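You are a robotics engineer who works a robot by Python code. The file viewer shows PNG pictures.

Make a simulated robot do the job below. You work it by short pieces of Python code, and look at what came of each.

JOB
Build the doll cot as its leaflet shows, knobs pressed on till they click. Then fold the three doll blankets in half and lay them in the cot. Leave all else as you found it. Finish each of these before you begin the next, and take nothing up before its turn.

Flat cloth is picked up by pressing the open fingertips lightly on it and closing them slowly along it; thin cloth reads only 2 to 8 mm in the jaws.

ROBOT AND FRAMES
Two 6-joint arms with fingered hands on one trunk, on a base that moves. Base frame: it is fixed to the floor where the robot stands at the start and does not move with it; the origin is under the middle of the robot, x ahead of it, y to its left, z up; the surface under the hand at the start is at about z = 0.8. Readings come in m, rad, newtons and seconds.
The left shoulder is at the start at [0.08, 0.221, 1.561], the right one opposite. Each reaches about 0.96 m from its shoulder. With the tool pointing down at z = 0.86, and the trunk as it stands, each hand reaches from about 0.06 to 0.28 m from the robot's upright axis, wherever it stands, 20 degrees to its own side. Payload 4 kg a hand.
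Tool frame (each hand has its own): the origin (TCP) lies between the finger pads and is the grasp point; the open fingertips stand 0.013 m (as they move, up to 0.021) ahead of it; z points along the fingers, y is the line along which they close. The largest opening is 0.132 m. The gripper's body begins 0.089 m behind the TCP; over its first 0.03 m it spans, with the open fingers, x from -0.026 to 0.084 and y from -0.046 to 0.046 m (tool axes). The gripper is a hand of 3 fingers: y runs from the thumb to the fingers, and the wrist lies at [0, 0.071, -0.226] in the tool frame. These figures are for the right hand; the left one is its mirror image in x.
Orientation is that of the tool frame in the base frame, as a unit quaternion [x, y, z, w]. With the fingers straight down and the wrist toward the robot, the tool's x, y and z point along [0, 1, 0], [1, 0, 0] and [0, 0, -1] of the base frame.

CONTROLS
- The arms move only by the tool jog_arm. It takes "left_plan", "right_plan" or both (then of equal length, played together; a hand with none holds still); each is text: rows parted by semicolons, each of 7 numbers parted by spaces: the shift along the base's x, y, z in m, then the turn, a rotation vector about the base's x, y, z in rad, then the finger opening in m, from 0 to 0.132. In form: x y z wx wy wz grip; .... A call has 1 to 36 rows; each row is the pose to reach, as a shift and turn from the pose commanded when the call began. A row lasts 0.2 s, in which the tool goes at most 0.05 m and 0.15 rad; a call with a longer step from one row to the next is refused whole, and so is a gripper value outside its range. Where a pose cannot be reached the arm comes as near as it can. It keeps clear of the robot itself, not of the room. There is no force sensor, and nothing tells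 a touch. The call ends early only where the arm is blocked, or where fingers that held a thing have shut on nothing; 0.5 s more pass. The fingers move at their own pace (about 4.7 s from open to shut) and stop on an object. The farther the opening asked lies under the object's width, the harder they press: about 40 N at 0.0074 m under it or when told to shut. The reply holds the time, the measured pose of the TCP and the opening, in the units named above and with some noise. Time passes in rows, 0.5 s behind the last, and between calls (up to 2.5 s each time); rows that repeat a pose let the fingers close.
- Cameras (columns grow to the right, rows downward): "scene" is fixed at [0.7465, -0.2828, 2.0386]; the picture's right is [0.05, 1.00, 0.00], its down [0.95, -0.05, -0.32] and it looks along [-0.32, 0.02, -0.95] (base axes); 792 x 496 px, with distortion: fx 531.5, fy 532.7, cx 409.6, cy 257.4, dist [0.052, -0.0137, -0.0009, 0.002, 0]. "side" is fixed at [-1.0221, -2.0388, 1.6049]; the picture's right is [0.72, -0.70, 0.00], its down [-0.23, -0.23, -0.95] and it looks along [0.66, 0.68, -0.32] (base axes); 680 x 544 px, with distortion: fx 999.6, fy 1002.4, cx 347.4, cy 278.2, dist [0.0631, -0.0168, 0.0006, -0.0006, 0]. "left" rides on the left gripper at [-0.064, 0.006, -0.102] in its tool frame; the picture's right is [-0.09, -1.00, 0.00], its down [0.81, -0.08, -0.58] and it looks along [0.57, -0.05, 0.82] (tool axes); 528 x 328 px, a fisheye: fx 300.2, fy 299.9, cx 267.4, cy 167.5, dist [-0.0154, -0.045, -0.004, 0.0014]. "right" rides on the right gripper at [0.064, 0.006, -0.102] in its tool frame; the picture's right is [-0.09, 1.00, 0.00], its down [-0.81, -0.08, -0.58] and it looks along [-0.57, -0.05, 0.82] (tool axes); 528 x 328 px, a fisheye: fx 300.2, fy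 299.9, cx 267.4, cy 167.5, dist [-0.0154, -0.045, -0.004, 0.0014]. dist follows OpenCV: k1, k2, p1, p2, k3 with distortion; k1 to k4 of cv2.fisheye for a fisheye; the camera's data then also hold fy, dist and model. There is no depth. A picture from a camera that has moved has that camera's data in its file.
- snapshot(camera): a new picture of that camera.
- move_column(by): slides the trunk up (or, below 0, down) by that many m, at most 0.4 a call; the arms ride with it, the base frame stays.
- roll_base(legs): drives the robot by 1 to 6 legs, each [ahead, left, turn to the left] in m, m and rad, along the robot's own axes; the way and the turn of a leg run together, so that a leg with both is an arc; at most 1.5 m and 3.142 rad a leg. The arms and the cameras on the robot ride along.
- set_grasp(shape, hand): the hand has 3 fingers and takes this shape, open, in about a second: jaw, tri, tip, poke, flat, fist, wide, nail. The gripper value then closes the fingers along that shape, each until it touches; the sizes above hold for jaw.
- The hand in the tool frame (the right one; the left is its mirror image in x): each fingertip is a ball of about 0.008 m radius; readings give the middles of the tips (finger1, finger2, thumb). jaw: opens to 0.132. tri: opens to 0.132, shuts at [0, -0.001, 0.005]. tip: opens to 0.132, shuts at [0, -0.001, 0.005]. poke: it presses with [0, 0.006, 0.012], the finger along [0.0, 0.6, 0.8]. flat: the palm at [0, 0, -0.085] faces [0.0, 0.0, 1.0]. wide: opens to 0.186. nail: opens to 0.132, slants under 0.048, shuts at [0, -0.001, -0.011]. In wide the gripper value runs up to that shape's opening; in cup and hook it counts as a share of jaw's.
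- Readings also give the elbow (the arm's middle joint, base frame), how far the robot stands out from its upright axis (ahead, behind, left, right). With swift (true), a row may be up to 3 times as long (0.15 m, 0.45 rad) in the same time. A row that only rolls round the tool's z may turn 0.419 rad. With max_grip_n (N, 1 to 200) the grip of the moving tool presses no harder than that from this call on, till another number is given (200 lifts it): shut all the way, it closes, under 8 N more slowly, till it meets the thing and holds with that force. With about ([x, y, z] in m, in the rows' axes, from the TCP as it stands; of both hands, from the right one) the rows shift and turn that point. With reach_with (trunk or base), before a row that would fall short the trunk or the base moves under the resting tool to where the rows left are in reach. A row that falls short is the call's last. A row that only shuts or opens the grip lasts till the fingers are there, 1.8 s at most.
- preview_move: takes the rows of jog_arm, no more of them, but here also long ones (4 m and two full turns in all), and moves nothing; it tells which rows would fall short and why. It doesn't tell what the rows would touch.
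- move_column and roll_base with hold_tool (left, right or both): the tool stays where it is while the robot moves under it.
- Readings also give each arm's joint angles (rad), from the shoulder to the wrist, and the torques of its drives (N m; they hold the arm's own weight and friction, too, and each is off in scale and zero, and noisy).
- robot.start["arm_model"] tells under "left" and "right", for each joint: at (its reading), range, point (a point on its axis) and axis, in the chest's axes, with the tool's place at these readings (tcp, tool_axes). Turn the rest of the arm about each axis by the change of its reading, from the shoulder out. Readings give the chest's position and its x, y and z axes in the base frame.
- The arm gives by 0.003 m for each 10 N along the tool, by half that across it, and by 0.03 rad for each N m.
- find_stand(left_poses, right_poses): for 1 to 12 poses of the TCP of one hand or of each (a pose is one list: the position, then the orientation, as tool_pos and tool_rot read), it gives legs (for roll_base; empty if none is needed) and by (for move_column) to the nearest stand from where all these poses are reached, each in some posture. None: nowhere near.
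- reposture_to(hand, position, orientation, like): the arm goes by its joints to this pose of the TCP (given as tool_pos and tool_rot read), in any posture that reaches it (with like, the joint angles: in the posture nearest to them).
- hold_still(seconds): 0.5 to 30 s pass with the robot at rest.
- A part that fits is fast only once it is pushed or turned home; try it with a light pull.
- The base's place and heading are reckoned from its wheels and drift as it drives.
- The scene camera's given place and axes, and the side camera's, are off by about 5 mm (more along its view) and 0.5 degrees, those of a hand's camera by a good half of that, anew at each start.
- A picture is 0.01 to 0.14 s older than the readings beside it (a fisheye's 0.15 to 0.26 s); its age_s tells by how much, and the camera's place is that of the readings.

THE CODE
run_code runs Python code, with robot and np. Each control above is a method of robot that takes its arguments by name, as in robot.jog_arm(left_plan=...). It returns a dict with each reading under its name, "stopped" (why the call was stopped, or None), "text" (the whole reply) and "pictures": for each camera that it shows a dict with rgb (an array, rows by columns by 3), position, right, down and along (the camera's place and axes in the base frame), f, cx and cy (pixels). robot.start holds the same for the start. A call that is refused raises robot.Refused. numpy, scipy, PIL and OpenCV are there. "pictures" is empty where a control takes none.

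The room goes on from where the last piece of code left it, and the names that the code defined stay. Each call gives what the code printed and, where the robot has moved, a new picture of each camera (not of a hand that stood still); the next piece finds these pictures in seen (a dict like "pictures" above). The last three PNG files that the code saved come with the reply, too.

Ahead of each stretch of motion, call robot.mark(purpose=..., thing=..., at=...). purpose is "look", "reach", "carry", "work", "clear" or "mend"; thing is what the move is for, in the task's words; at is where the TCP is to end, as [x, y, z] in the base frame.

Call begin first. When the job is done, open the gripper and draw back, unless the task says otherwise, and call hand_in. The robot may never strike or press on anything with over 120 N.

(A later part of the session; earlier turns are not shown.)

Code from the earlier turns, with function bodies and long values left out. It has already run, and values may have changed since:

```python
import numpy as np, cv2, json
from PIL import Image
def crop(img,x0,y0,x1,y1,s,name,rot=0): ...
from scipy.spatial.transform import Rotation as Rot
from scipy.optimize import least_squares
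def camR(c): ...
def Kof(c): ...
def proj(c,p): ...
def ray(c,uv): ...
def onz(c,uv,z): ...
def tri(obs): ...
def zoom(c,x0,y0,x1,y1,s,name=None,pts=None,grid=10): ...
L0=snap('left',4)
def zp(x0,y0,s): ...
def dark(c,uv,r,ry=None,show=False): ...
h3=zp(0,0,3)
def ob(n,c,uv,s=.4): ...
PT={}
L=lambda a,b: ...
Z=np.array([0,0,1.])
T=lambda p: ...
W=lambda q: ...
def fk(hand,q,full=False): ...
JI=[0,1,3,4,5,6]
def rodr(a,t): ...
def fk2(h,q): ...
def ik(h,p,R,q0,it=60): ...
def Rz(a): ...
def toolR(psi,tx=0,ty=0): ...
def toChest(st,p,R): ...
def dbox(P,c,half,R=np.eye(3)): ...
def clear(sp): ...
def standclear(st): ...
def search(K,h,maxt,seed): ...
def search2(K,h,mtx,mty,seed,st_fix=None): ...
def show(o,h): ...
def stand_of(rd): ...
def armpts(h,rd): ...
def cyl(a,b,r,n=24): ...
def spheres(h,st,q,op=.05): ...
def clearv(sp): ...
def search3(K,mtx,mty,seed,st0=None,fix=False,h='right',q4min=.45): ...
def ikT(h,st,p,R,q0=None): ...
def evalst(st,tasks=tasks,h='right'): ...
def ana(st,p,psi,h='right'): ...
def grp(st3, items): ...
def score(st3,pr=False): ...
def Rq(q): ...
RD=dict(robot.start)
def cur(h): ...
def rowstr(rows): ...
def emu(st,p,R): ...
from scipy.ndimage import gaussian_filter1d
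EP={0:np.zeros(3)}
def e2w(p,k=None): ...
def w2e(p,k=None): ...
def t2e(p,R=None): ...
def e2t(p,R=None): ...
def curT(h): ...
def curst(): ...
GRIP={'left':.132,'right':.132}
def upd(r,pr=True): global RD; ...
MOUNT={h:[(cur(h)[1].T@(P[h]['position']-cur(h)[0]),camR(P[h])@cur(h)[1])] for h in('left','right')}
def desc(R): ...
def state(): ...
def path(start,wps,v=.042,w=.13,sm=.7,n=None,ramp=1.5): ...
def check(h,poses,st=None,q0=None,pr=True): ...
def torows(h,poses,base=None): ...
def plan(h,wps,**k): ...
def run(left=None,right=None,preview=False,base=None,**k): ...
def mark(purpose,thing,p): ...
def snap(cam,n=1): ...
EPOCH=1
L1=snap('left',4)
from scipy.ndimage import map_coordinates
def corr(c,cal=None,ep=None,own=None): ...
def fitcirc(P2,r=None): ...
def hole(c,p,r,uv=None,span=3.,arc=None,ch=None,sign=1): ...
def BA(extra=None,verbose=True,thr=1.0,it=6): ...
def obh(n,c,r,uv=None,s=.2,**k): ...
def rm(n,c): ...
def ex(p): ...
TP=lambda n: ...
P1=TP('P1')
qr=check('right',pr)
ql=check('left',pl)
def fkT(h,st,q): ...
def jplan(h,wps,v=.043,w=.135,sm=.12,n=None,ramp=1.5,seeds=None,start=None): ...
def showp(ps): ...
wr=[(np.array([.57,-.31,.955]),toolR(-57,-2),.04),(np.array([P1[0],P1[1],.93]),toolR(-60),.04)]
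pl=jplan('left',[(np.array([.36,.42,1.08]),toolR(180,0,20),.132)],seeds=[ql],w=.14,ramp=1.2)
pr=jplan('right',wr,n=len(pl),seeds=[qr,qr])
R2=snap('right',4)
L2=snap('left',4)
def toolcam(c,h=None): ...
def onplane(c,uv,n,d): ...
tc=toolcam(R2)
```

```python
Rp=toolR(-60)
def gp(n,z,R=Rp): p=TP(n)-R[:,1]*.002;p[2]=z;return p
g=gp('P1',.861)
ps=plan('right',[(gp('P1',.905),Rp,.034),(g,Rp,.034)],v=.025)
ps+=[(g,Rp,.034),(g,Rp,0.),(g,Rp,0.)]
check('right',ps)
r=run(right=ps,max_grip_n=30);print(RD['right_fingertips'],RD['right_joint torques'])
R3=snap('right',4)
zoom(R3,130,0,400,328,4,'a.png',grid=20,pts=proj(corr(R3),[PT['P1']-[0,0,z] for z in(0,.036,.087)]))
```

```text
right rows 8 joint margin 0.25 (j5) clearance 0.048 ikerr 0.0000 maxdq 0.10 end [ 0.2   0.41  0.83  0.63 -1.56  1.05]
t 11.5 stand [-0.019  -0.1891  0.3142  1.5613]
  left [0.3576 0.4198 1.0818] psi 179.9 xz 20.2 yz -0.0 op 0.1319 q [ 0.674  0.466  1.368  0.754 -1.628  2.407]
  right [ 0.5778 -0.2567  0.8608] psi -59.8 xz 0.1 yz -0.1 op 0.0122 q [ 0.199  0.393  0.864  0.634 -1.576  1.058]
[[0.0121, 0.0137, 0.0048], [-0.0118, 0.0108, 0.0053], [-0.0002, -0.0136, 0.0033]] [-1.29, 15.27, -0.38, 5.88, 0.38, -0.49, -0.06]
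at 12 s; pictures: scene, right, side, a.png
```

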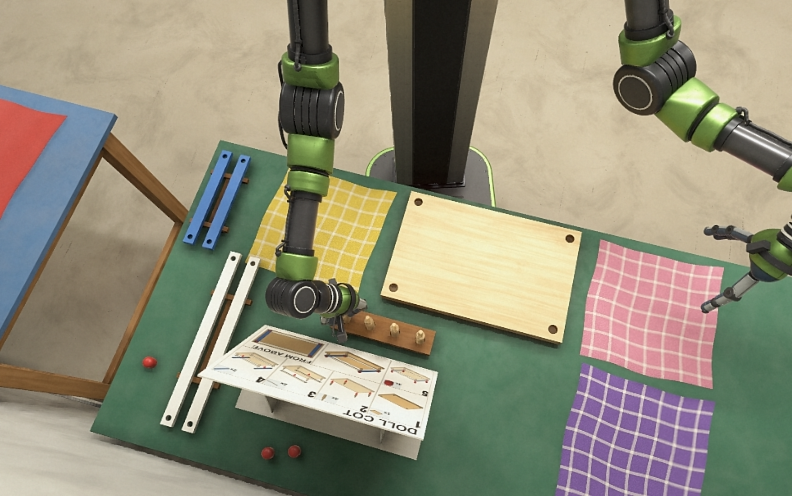

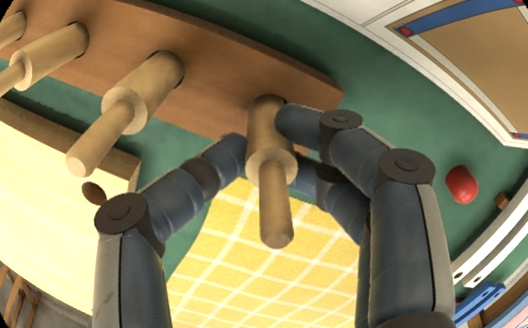

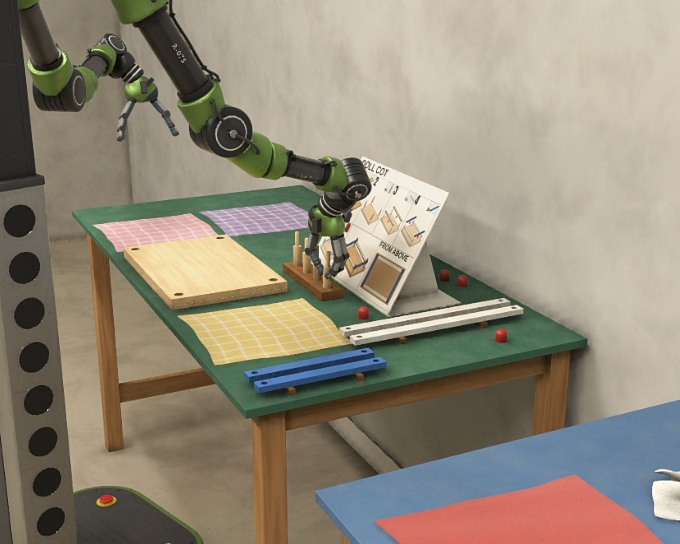

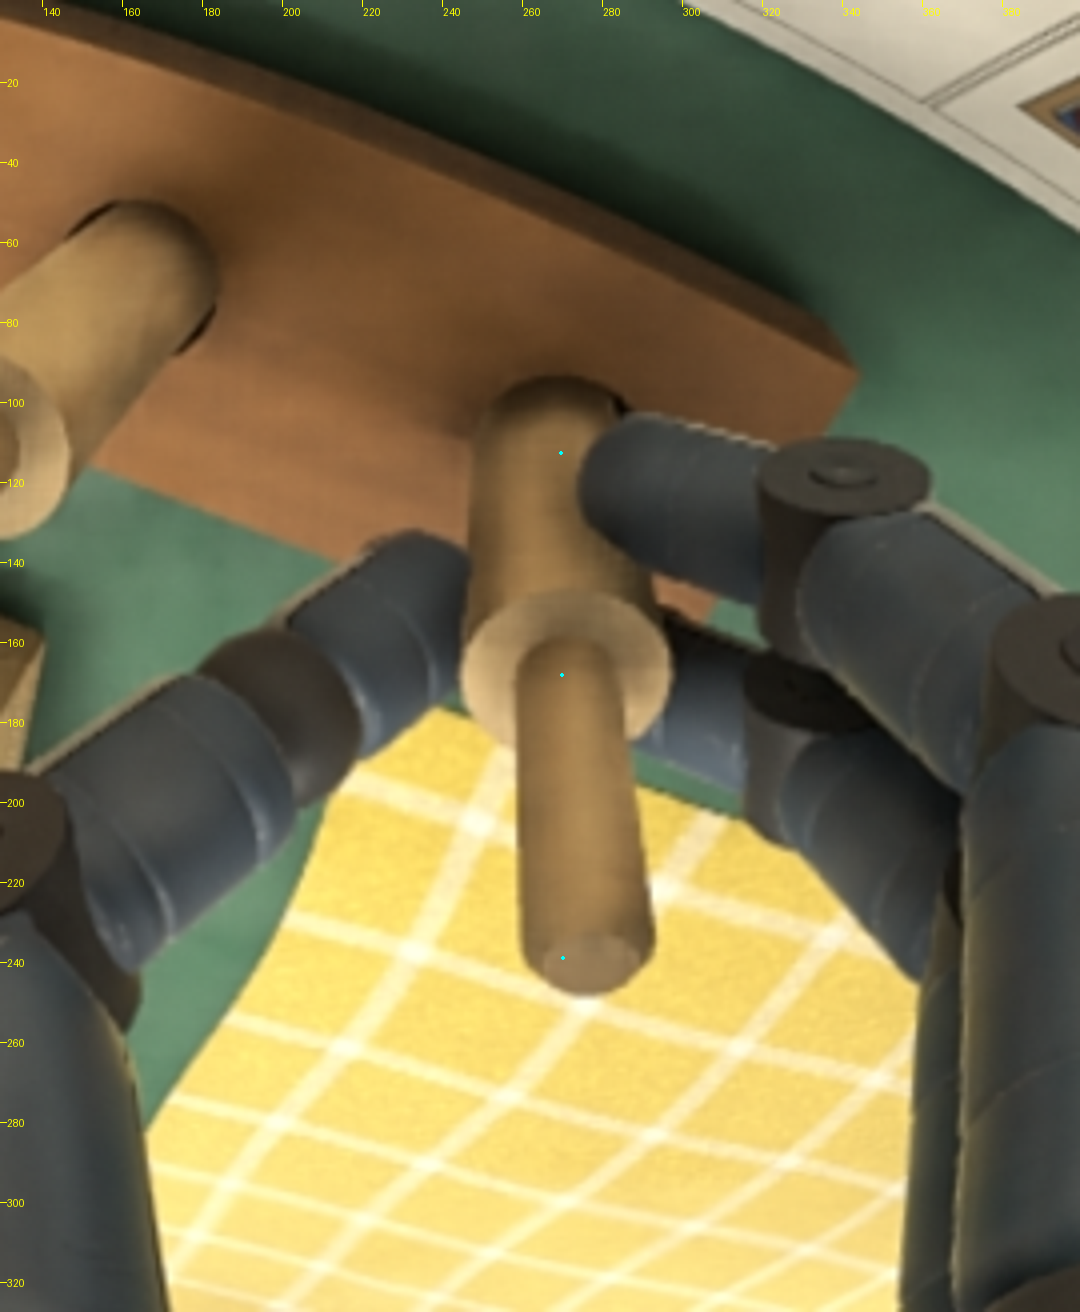

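```python
ob('P2',R3,(76.5,166),.8)
p0,_=curT('right');tg=gp('H1',.899)
mark('carry','first post',gp('H1',.863))
ps=plan('right',[(p0+[0,0,.035],Rp,0.)],v=.018,ramp=1)
ps=ps[:-1]+path((ps[-2][0],Rp,0.),[(p0+[0,0,.055],Rp,0.),(tg+[.03,-.008,.015],Rp,0.),(tg,Rp,0.)],v=.04,sm=.4,ramp=1.2)
check('right',ps);showp(ps)
r=run(right=ps);print(RD['right_fingertips'])
R4=snap('right',4);D4=snap('side',4);S4=snap('scene',4)
zoom(R4,190,50,350,270,6,'a.png',grid=10,pts=proj(corr(R4),[PT['H1']]))
zoom(D4,150,230,210,310,14,'b.png',grid=10,pts=proj(corr(D4),[PT['H1']]))
```

```text
right rows 13 joint margin 0.25 (j5) clearance 0.054 ikerr 0.0000 maxdq 0.16 end [-0.42 -0.42  1.87  0.7  -1.34  1.65]
   [ 0.5778 -0.2567  0.8696] psi -59.9 xz 0.1 yz -0.1 0.0
   [ 0.5778 -0.2567  0.8871] psi -60.0 xz 0.0 yz -0.0 0.0
   [ 0.5759 -0.2562  0.901 ] psi -60.0 xz 0.0 yz 0.0 0.0
   [ 0.5531 -0.2501  0.9153] psi -60.0 xz 0.0 yz 0.0 0.0
   [ 0.5167 -0.2403  0.9154] psi -60.0 xz 0.0 yz 0.0 0.0
   [ 0.4799 -0.2304  0.9152] psi -60.0 xz 0.0 yz 0.0 0.0
   [ 0.4432 -0.2205  0.915 ] psi -60.0 xz 0.0 yz 0.0 0.0
   [ 0.4064 -0.2106  0.9148] psi -60.0 xz 0.0 yz 0.0 0.0
   [ 0.3696 -0.2007  0.9146] psi -60.0 xz 0.0 yz 0.0 0.0
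   [ 0.3329 -0.1909  0.9143] psi -60.0 xz 0.0 yz 0.0 0.0
   [ 0.2962 -0.181   0.9137] psi -60.0 xz 0.0 yz 0.0 0.0
   [ 0.2612 -0.1716  0.9055] psi -60.0 xz 0.0 yz 0.0 0.0
   [ 0.2473 -0.1679  0.899 ] psi -60.0 xz 0.0 yz 0.0 0.0
t 14.8 stand [-0.0209 -0.1891  0.3142  1.5613]
  left [0.3576 0.4202 1.0816] psi 179.9 xz 20.2 yz -0.0 op 0.1319 q [ 0.67   0.469  1.361  0.752 -1.625  2.407]
  right [ 0.2474 -0.1679  0.8997] psi -59.8 xz 0.1 yz 0.0 op 0.0128 q [-0.426 -0.422  1.874  0.702 -1.34   1.658]
[[0.0115, 0.0116, 0.0042], [-0.0113, 0.011, 0.0038], [-0.0003, -0.0134, 0.0019]]
at 15 s; pictures: scene, right, side, a.png, b.png
```

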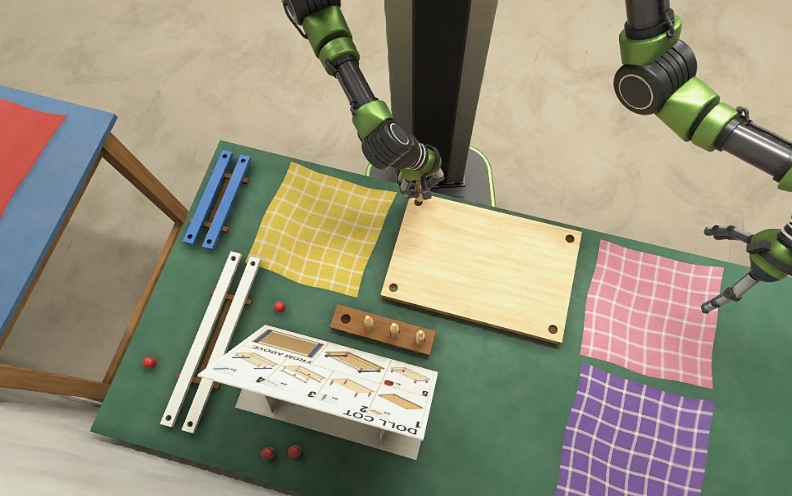

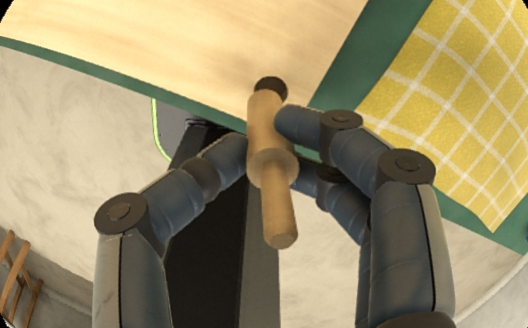

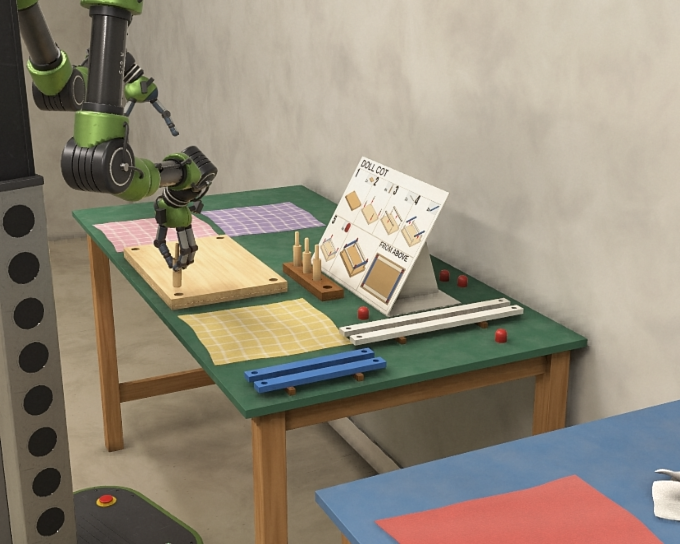

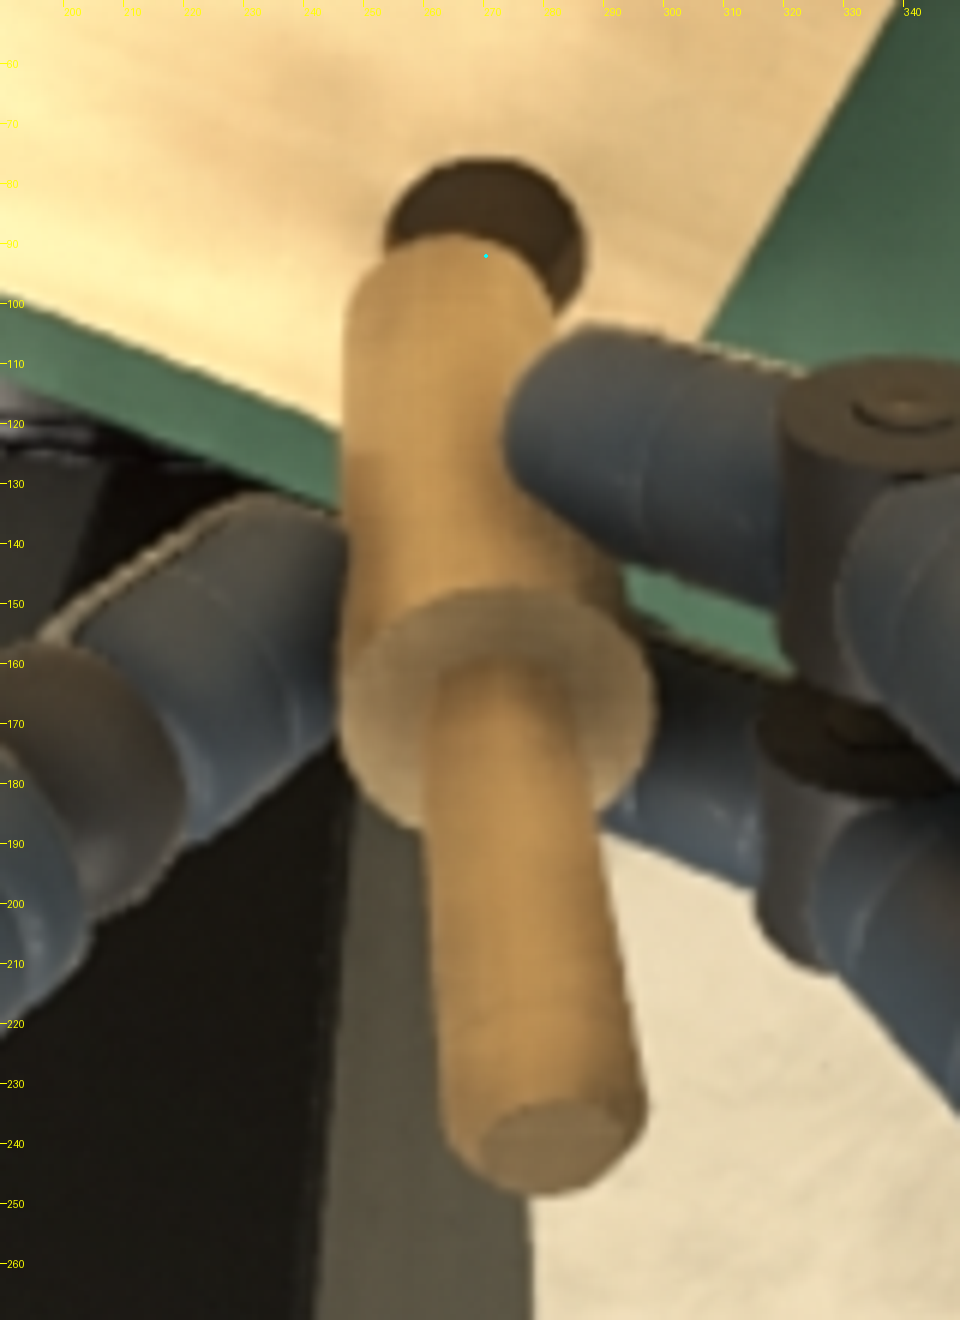

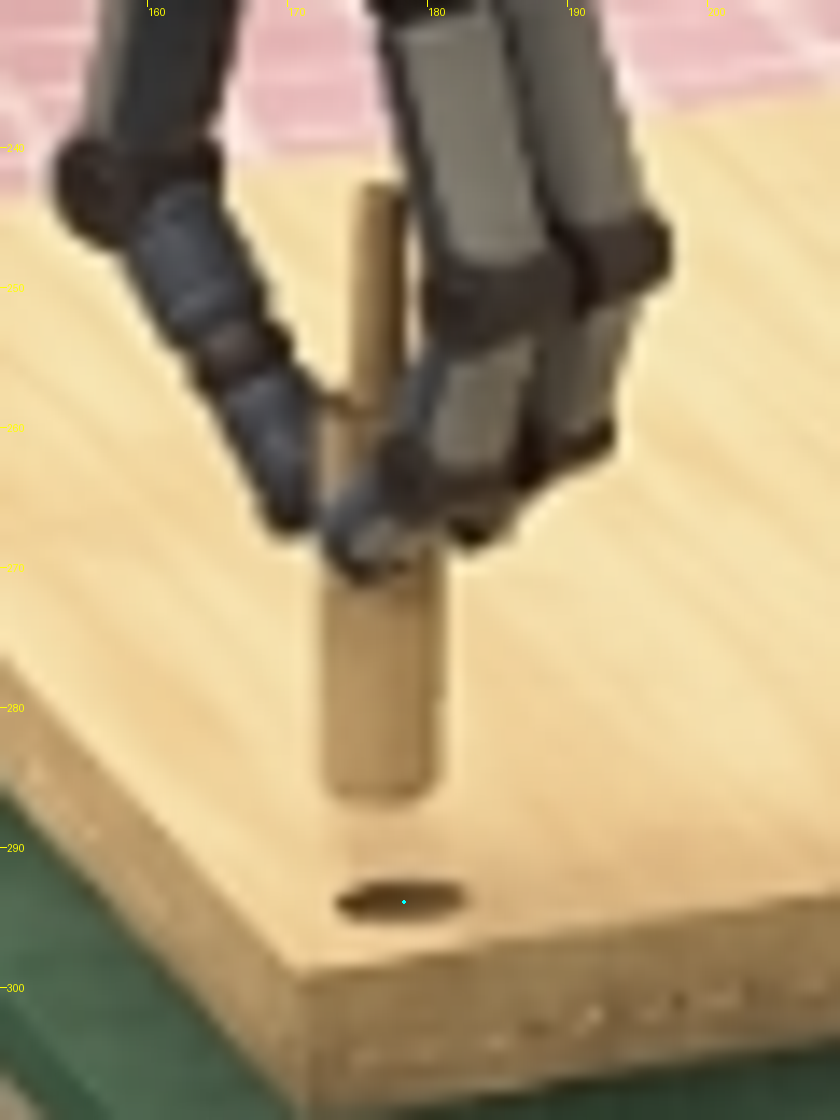

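```python
def edge_search(img,E,n,span):
    t=np.linspace(-span,span,int(span*12)+1);q=E[:,None,:]+t[None,:,None]*n[:,None,:]
    v=np.stack([map_coordinates(img[...,k],[q[...,1],q[...,0]],order=1,mode='nearest') for k in range(3)],2)
    d=np.linalg.norm(np.gradient(gaussian_filter1d(v,2.5,axis=1),axis=1),axis=2)*6
    i=d.argmax(1);mx=d.max(1);w=np.clip(d-.5*mx[:,None],0,None)*(np.abs(t[None]-t[i][:,None])<1.3)
    off=(w@t)/np.maximum(w.sum(1),1e-9);ok=(mx>6)&(i>0)&(i<len(t)-1)&(E.min(1)>1)&(E[:,0]<img.shape[1]-2)&(E[:,1]<img.shape[0]-2)
    return off,ok,mx
def axisof(x): a=np.array([x[3],x[4],1.]);return a/np.linalg.norm(a)
def revpts(x,feats,cp):
    "points and tangents of outline features of a turned body; x=(origin, tilt x, tilt y)"
    o=x[:3];a=axisof(x);d=cp-o;d=d-a*(d@a);dist=np.linalg.norm(d);e1=d/dist;e2=np.cross(a,e1);Pp=[];Tn=[]
    for f in feats:
        if f[0]=='side':
            _,r,s0,s1,sg,n=f;c=r/dist;rad=c*e1+sg*np.sqrt(1-c*c)*e2
            for s in np.linspace(s0,s1,n): Pp.append(o+a*s+r*rad);Tn.append(a)
        else:
            _,r,s,a0,a1,n=f
            for t in np.radians(np.linspace(a0,a1,n)): Pp.append(o+a*s+r*(np.cos(t)*e1+np.sin(t)*e2));Tn.append(-np.sin(t)*e1+np.cos(t)*e2)
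    return np.array(Pp),np.array(Tn)
def fitmodel(x0,views,model,prior=None,spans=(4,2.5,1.8,1.5),pr=True):
    "views: (camera (corrected), key, sigma); model(x,key,campos)->points,tangents"
    x=np.array(x0,float)
    for span in spans:
        data=[]
        for c,key,sg in views:
            Pp,Tn=model(x,key,c['position']);E=proj(c,Pp);t=proj(c,Pp+Tn*1e-4)-E;n=np.c_[t[:,1],-t[:,0]];n/=np.linalg.norm(n,axis=1)[:,None]
            off,ok,mx=edge_search(c['rgb'].astype(float),E,n,span if c['name'] in('left','right') else min(span,1.8));data.append((E+n*off[:,None],n,ok))
        def f(x):
            o=[(((proj(c,model(x,key,c['position'])[0])-E)*n).sum(1)/sg)[ok] for (c,key,sg),(E,n,ok) in zip(views,data)]
            if prior is not None: o.append(prior(x))
            return np.concatenate(o)
        s=least_squares(f,x,loss='cauchy',x_scale=.001);x=s.x
    sd=np.sqrt(np.diag(np.linalg.pinv(s.jac.T@s.jac)))
    if pr: print('fit',x,'sd',sd,'med res',np.median(np.abs(s.fun)).round(2),len(s.fun))
    return x,data
def PF(key,x):
    ls,lb=(x[5],x[6]) if len(x)>5 else (LS,LB)
    if key=='hand': return [('side',.005,.006,.03,1,10),('side',.005,.006,.03,-1,10),('c',.01,0,-120,120,24),('c',RT,ls,0,345,14),('side',.01,-.055,-.018,-1,8),('side',.01,-.055,-.018,1,8),('c',.01,-lb+CH,-70,70,12)]
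    if key=='far': return [('side',.005,.008,.03,1,5),('side',.005,.008,.03,-1,5),('side',.01,-.058,-.03,-1,6),('side',.01,-.058,-.03,1,6),('c',.0085,-lb,-40,40,4)]
RT=.0035;CH=.002
postmodel=lambda x,key,cp:revpts(x,PF(key,x),cp)
c=corr(R4);z6=zp(190,50,6);p,R=cur('right');pw=e2w(p)
sh=onz(c,z6(497,710),pw[2]+.008);tp=onz(c,z6(553,1146),pw[2]+.044);a=(tp-sh)/(tp-sh)[2]
x,data=fitmodel(np.r_[sh,a[:2],.036,.063],[(c,'hand',.4),(corr(D4),'far',.3)],postmodel,prior=lambda x:np.r_[(x[2]-sh[2])/.001,(x[5]-.036)/.002,(x[6]-.063)/.003])
zoom(R4,190,50,350,270,6,'a.png',grid=10,pts=proj(c,postmodel(x,'hand',c['position'])[0]))
zoom(D4,150,230,210,310,14,'b.png',grid=10,pts=proj(corr(D4),postmodel(x,'far',corr(D4)['position'])[0]))
print('shoulder',T(x[:3]),'axis',T(axisof(x)),'bottom',T(x[:3]-axisof(x)*x[6]))
obh('H1',R4,.0105,s=.3,arc=lambda e:e[1]<87 or (e[0]>282 and e[1]<100))
```

```text
fit [ 0.1849 -0.2385  0.9103  0.0291 -0.0573  0.036   0.0669] sd [0.0002 0.     0.0003 0.0032 0.0012 0.0002 0.0004] med res 0.29 106
shoulder [ 0.2497 -0.1694  0.9103] axis [ 0.0453 -0.0454  0.9979] bottom [ 0.2467 -0.1664  0.8435]
H1 right [270.21  91.8 ] dia 0.0214 rms 0.0001 [0.0002 0.0003 0.    ]
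at 15 s; pictures: a.png, b.png
```

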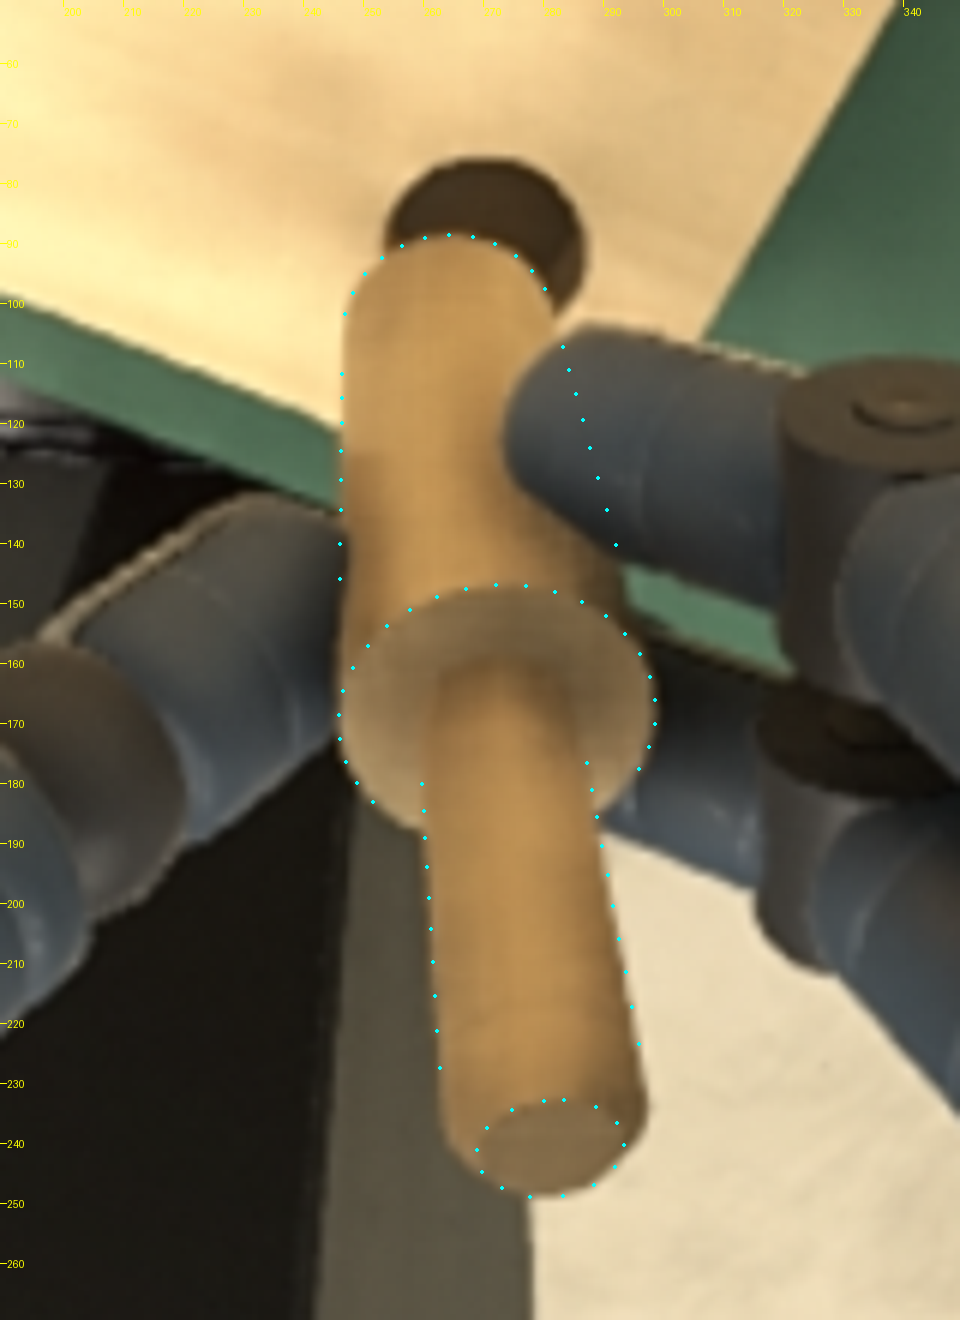

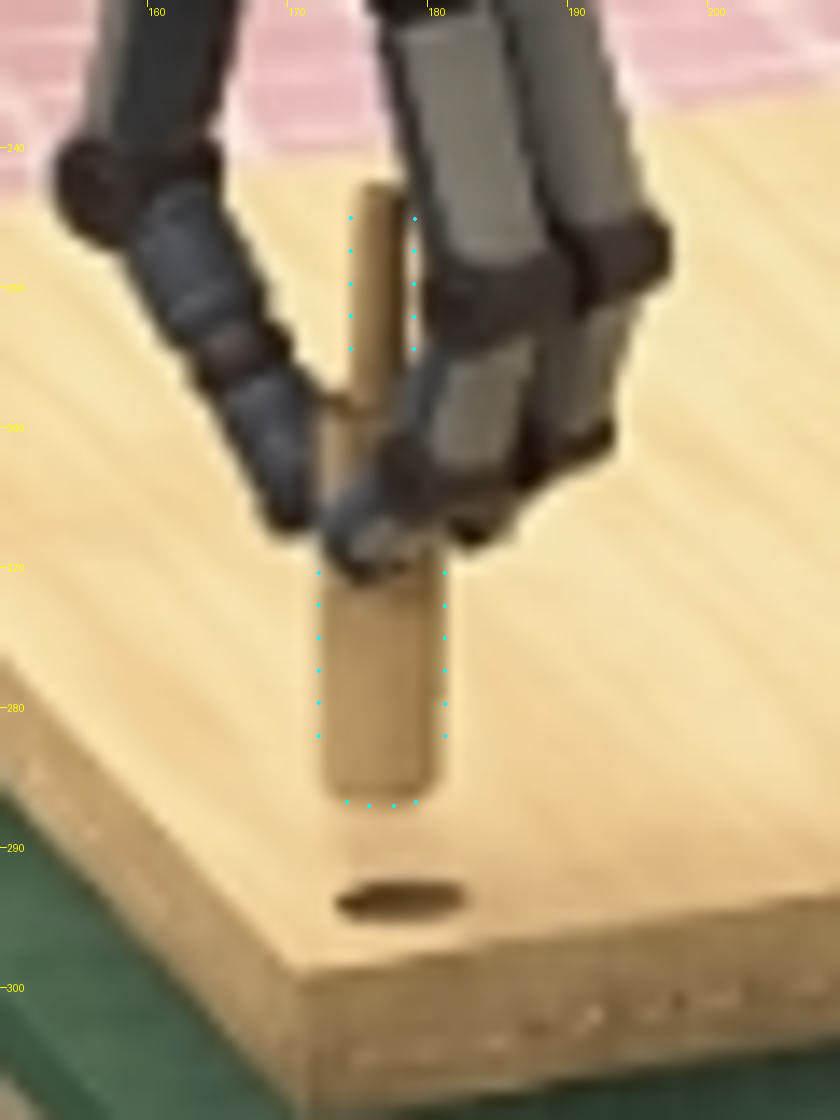

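```python
LS,LB=.036,.0665
def toolT(c):
    "tool pose (table frame) from a hand picture's told camera place: finer than the rounded readings"
    h=c['name'];m0=np.mean([m[0] for m in MOUNT[h]],0);Rm=Rot.from_matrix([m[1] for m in MOUNT[h]]).mean().as_matrix()
    R=camR(c).T@Rm;return e2t(c['position']-R@m0,R)
def upright(a):
    v=np.cross(a,Z);s=np.linalg.norm(v);return Rot.from_rotvec(v/max(s,1e-9)*np.arcsin(s)).as_matrix()
def heldposes(h,foot,axis,targets,grip=0.):
    "tool poses that put the held thing upright with its foot at the targets"
    p,R=curT(h);Q=upright(axis);return [(np.array(t)+Q@(p-foot),Q@R,grip) for t in targets]
def tq(h='right'): return np.array(RD[h+'_joint torques'])[JI]
def force(h,t0):
    st=curst();q=np.array(RD[h+'_joint angles']);p,R,pts,axs=fk2(h,q);J=np.cross(axs[JI],p-pts[JI]);w=np.array([1,.5,.7,3,3,3.])
    return Rz(st[2])@np.linalg.lstsq(J*w[:,None],-(tq(h)-t0)*w,rcond=None)[0]
foot=T(x[:3]-axisof(x)*x[6]);ax=T(axisof(x));hp=TP('H1')+[.0002,.0003,0]
ps=heldposes('right',foot,ax,[hp+[0,0,d] for d in(.012,.005,.002,-.001,-.005,-.010,-.015)])
ps[0]=(ps[0][0],ps[0][1],0.);showp(ps);t0=tq()
r=run(right=ps);print('dev',curT('right')[0]-ps[-1][0],RD['right_fingertips'],t0,tq(),force('right',t0))
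R5=snap('right',4);D5=snap('side',4)
zoom(R5,190,50,350,270,5,'a.png',grid=10);zoom(D5,150,230,210,310,12,'b.png',grid=10)
```

```text
[ 0.2467 -0.1683  0.8928] psi -59.9 xz 1.1 yz 3.6 0.0
   [ 0.2467 -0.1683  0.8858] psi -59.9 xz 1.1 yz 3.6 0.0
   [ 0.2467 -0.1683  0.8828] psi -59.9 xz 1.1 yz 3.6 0.0
   [ 0.2467 -0.1683  0.8798] psi -59.9 xz 1.1 yz 3.6 0.0
   [ 0.2467 -0.1683  0.8758] psi -59.9 xz 1.1 yz 3.6 0.0
   [ 0.2467 -0.1683  0.8708] psi -59.9 xz 1.1 yz 3.6 0.0
   [ 0.2467 -0.1683  0.8658] psi -59.9 xz 1.1 yz 3.6 0.0
t 16.8 stand [-0.0208 -0.1893  0.3142  1.5613]
  left [0.3574 0.4199 1.0817] psi 179.9 xz 20.2 yz -0.0 op 0.1319 q [ 0.672  0.468  1.361  0.752 -1.625  2.407]
  right [ 0.2466 -0.1679  0.8659] psi -60.4 xz 0.7 yz 3.3 op 0.0128 q [-0.492 -0.401  1.77   0.649 -1.225  1.674]
dev [-0.0001  0.0004  0.0001] [[0.0115, 0.0116, 0.0042], [-0.0113, 0.011, 0.0038], [-0.0003, -0.0134, 0.0019]] [-1.42  0.54  6.61  0.43 -0.02 -0.04] [-2.    1.36  5.86  0.5  -0.2   0.02] [ 0.8151 -0.4136  1.1954]
at 17 s; pictures: scene, right, side, a.png, b.png
```

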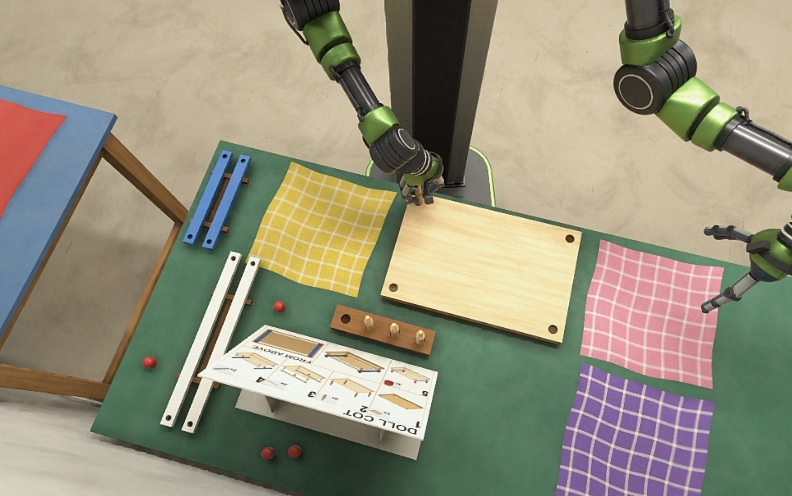

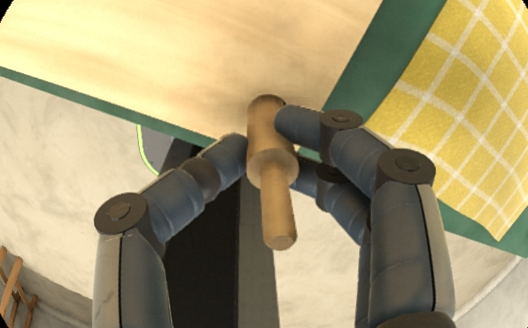

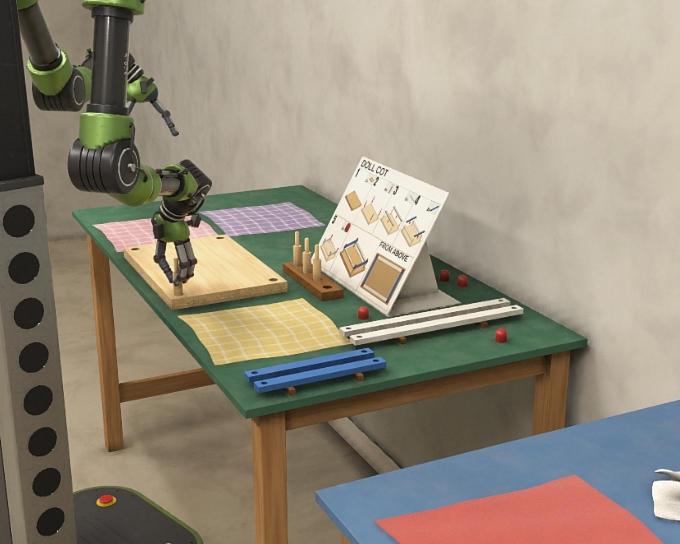

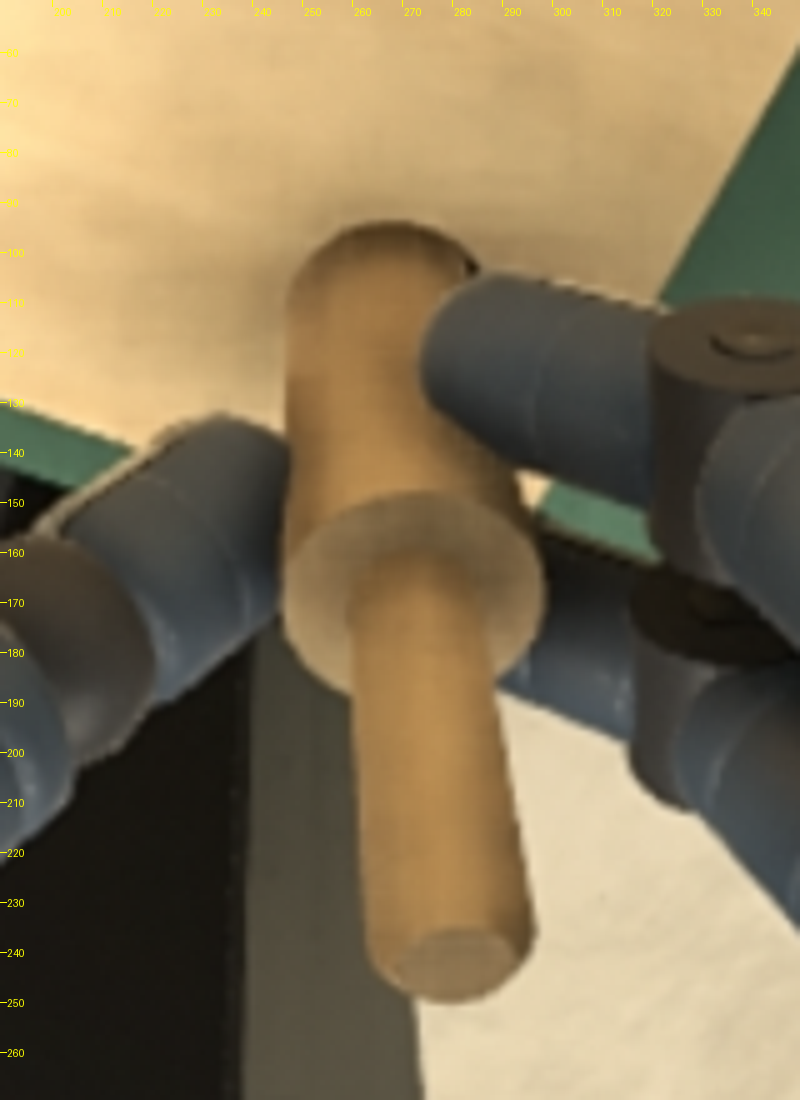

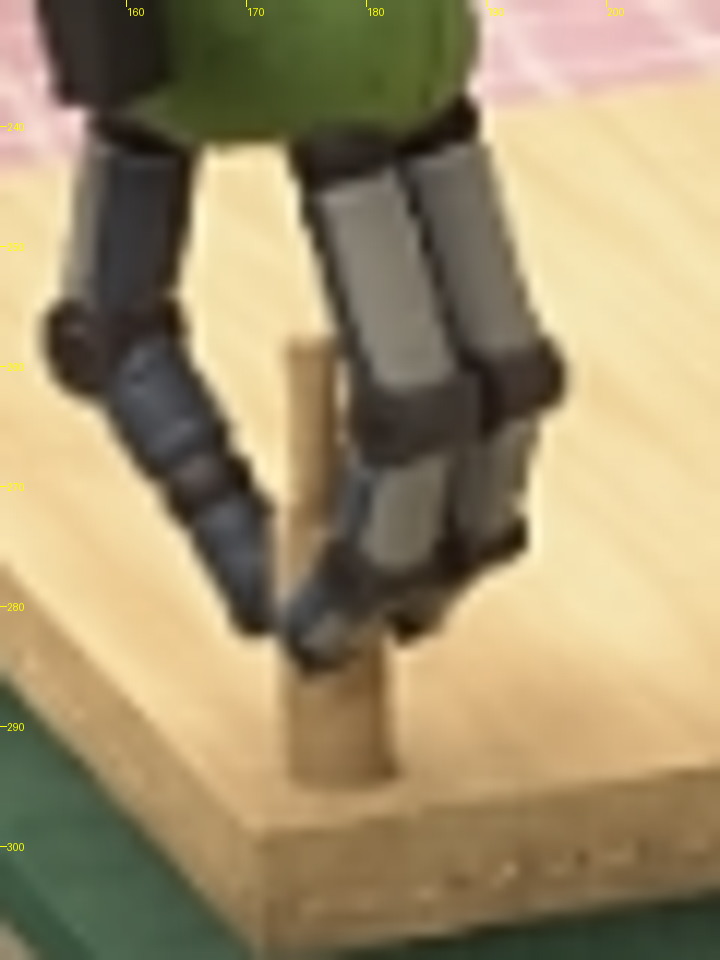

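```python
mark('work','first post',curT('right')[0]-[0,0,.007])
p0,Rg=curT('right');t0=tq()
ps=[(p0-[0,0,d],Rg,0.) for d in(.003,.006,.009,.011,.013)]
r=run(right=ps);print('dev',curT('right')[0]-ps[-1][0],RD['right_fingertips'],t0,tq(),force('right',t0))
R6=snap('right',4);D6=snap('side',4);c=corr(R6);xh=x.copy()
def fitpost(Rc,Dc=None,x0=None,foot=True,show=False):
    c=corr(Rc);p,R=cur('right');pw=e2w(p);Rw=Rz(EP[EPOCH][2])@R
    if x0 is None: o=pw+Rw@INH[0];a=Rw@INH[1];x0=np.r_[o,a[:2]/a[2]]
    def mod(x,key,cp):
        F=PF(key,x)
        if key=='hand': F=[f for f in F if not(f[0]=='side' and f[1]==.01 and f[4]==FS)]
        return revpts(x,F if foot or key!='hand' else F[:-1],cp)
    x,_=fitmodel(x0,[(c,'hand',.4)]+([(corr(Dc),'far',.3)] if Dc else []),mod,spans=(5,3,2,1.5))
    if show: zoom(Rc,190,50,350,270,5,'a.png',grid=10,pts=proj(c,mod(x,'hand',c['position'])[0]))
    print('in hand',Rw.T@(x[:3]-pw),Rw.T@axisof(x),'| shoulder',T(x[:3]),'axis',T(axisof(x)))
    return x
pp=proj(corr(R4),revpts(xh,[('side',.01,-.04,-.04,1,2)],corr(R4)['position'])[0]);FS=1 if pp[0,0]>270 else -1
p4,R4t=toolT(R4);INH=(R4t.T@(T(xh[:3])-p4),R4t.T@T(axisof(xh)));print(INH,FS)
x=fitpost(R6,foot=False,show=True);zoom(D6,150,230,210,310,12,'b.png',grid=10)
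```

```text
t 18.2 stand [-0.023  -0.1897  0.3142  1.5616]
  left [0.3566 0.4199 1.0816] psi 179.9 xz 20.1 yz -0.1 op 0.1319 q [ 0.67   0.469  1.356  0.752 -1.621  2.405]
  right [ 0.2466 -0.1666  0.8629] psi -60.4 xz 0.9 yz 3.4 op 0.0155 q [-0.494 -0.394  1.754  0.651 -1.215  1.669]
dev [-0.      0.0014  0.01  ] [[0.0119, 0.0129, 0.005], [-0.0131, 0.0104, 0.0046], [0.0008, -0.0123, 0.0013]] [-2.    1.36  5.86  0.5  -0.2   0.02] [-1.35 -3.6  -2.35 -0.93  0.42 -0.28] [-2.8999 -2.5007 27.7742]
(array([-0.0003,  0.0026, -0.0103]), array([ 0.0177,  0.0616, -0.9979])) -1
code28:15: RuntimeWarning: invalid value encountered in sqrt
  _,r,s0,s1,sg,n=f;c=r/dist;rad=c*e1+sg*np.sqrt(1-c*c)*e2
fit [ 0.1842 -0.2377  0.8755  0.0002  0.0035] sd [0.0002 0.     0.0003 0.0047 0.0019] med res 0.39 62
in hand [ 0.0011  0.0039 -0.0124] [ 0.017   0.0565 -0.9983] | shoulder [ 0.2489 -0.1688  0.8755] axis [-0.0009  0.0034  1.    ]
at 18 s; pictures: scene, right, side, a.png, b.png
```

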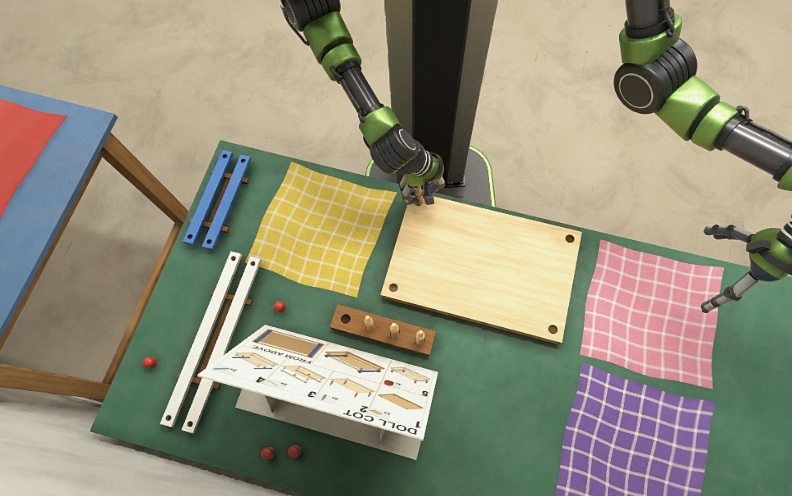

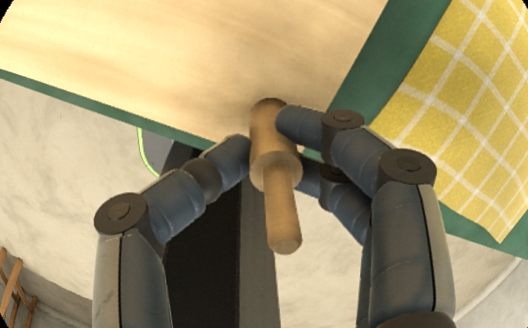

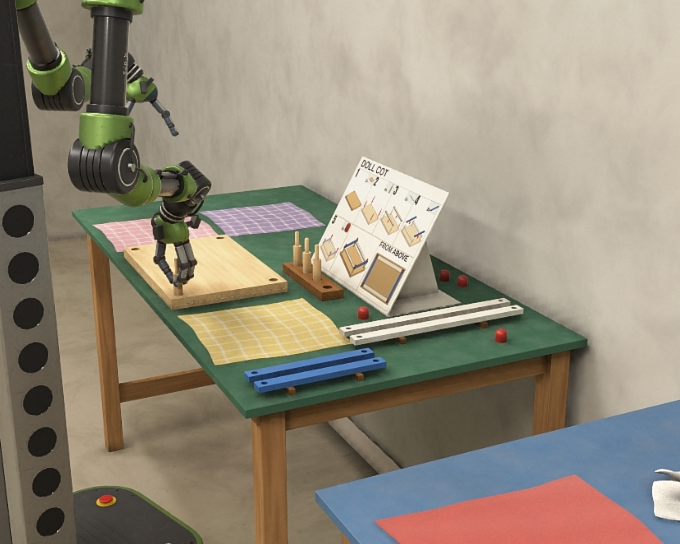

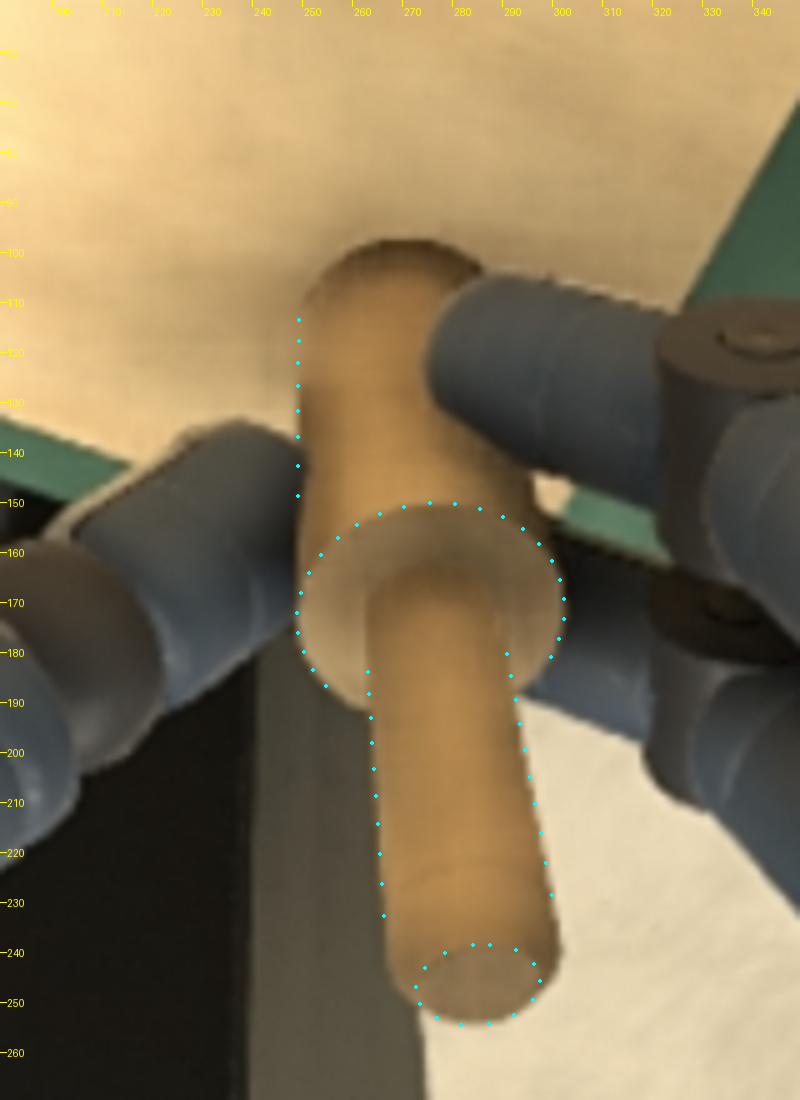

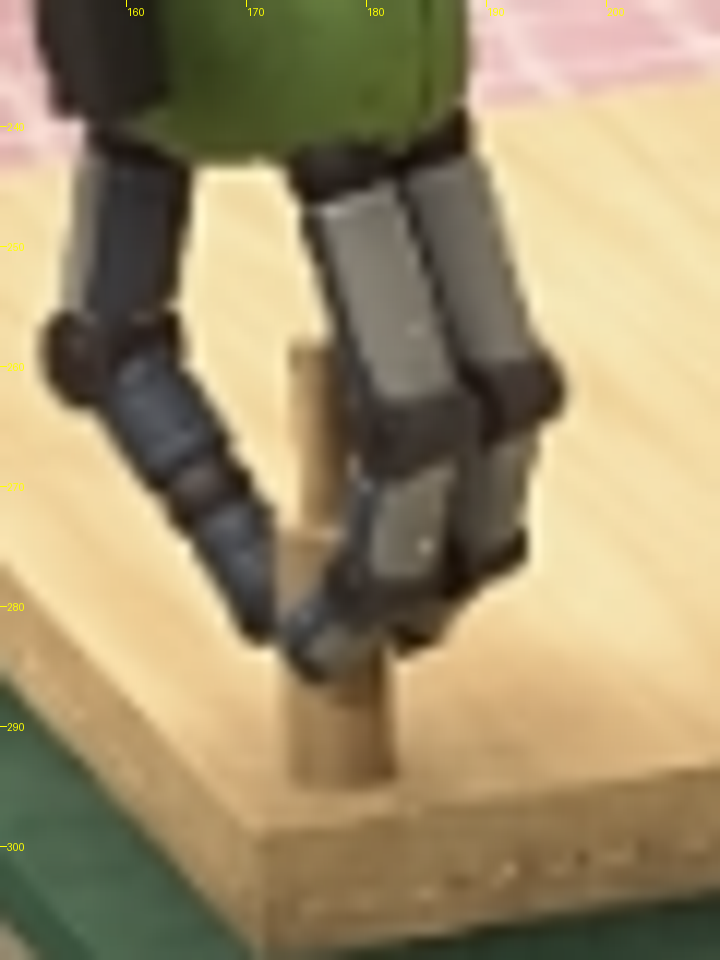

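```python
def circ(p,r,n=24): a=np.linspace(0,2*np.pi,n,endpoint=False);return p+r*np.c_[np.cos(a),np.sin(a),0*a]
ims=[]
for c,n in((L0,'H4'),(R2,'H2'),(R4,'H1'),(L1,'H2')):
    cc=corr(c);u=proj(cc,PT[n]).round().astype(int);u[1]=max(u[1],18);im=np.clip(c['rgb'].astype(float)*2.6,0,255).astype(np.uint8)
    ims.append(zoom(im,u[0]-18,u[1]-18,u[0]+18,u[1]+18,16,grid=0,pts=proj(cc,np.r_[circ(PT[n]-[0,0,.016],.0105,36),circ(PT[n]-[0,0,.022],.0105,12)])))
o=Image.new('RGB',(1152,1152))
for i,im in enumerate(ims): o.paste(im,(576*(i%2),576*(i//2)))
o.save('a.png')
```

```text
at 18 s; pictures: a.png
```

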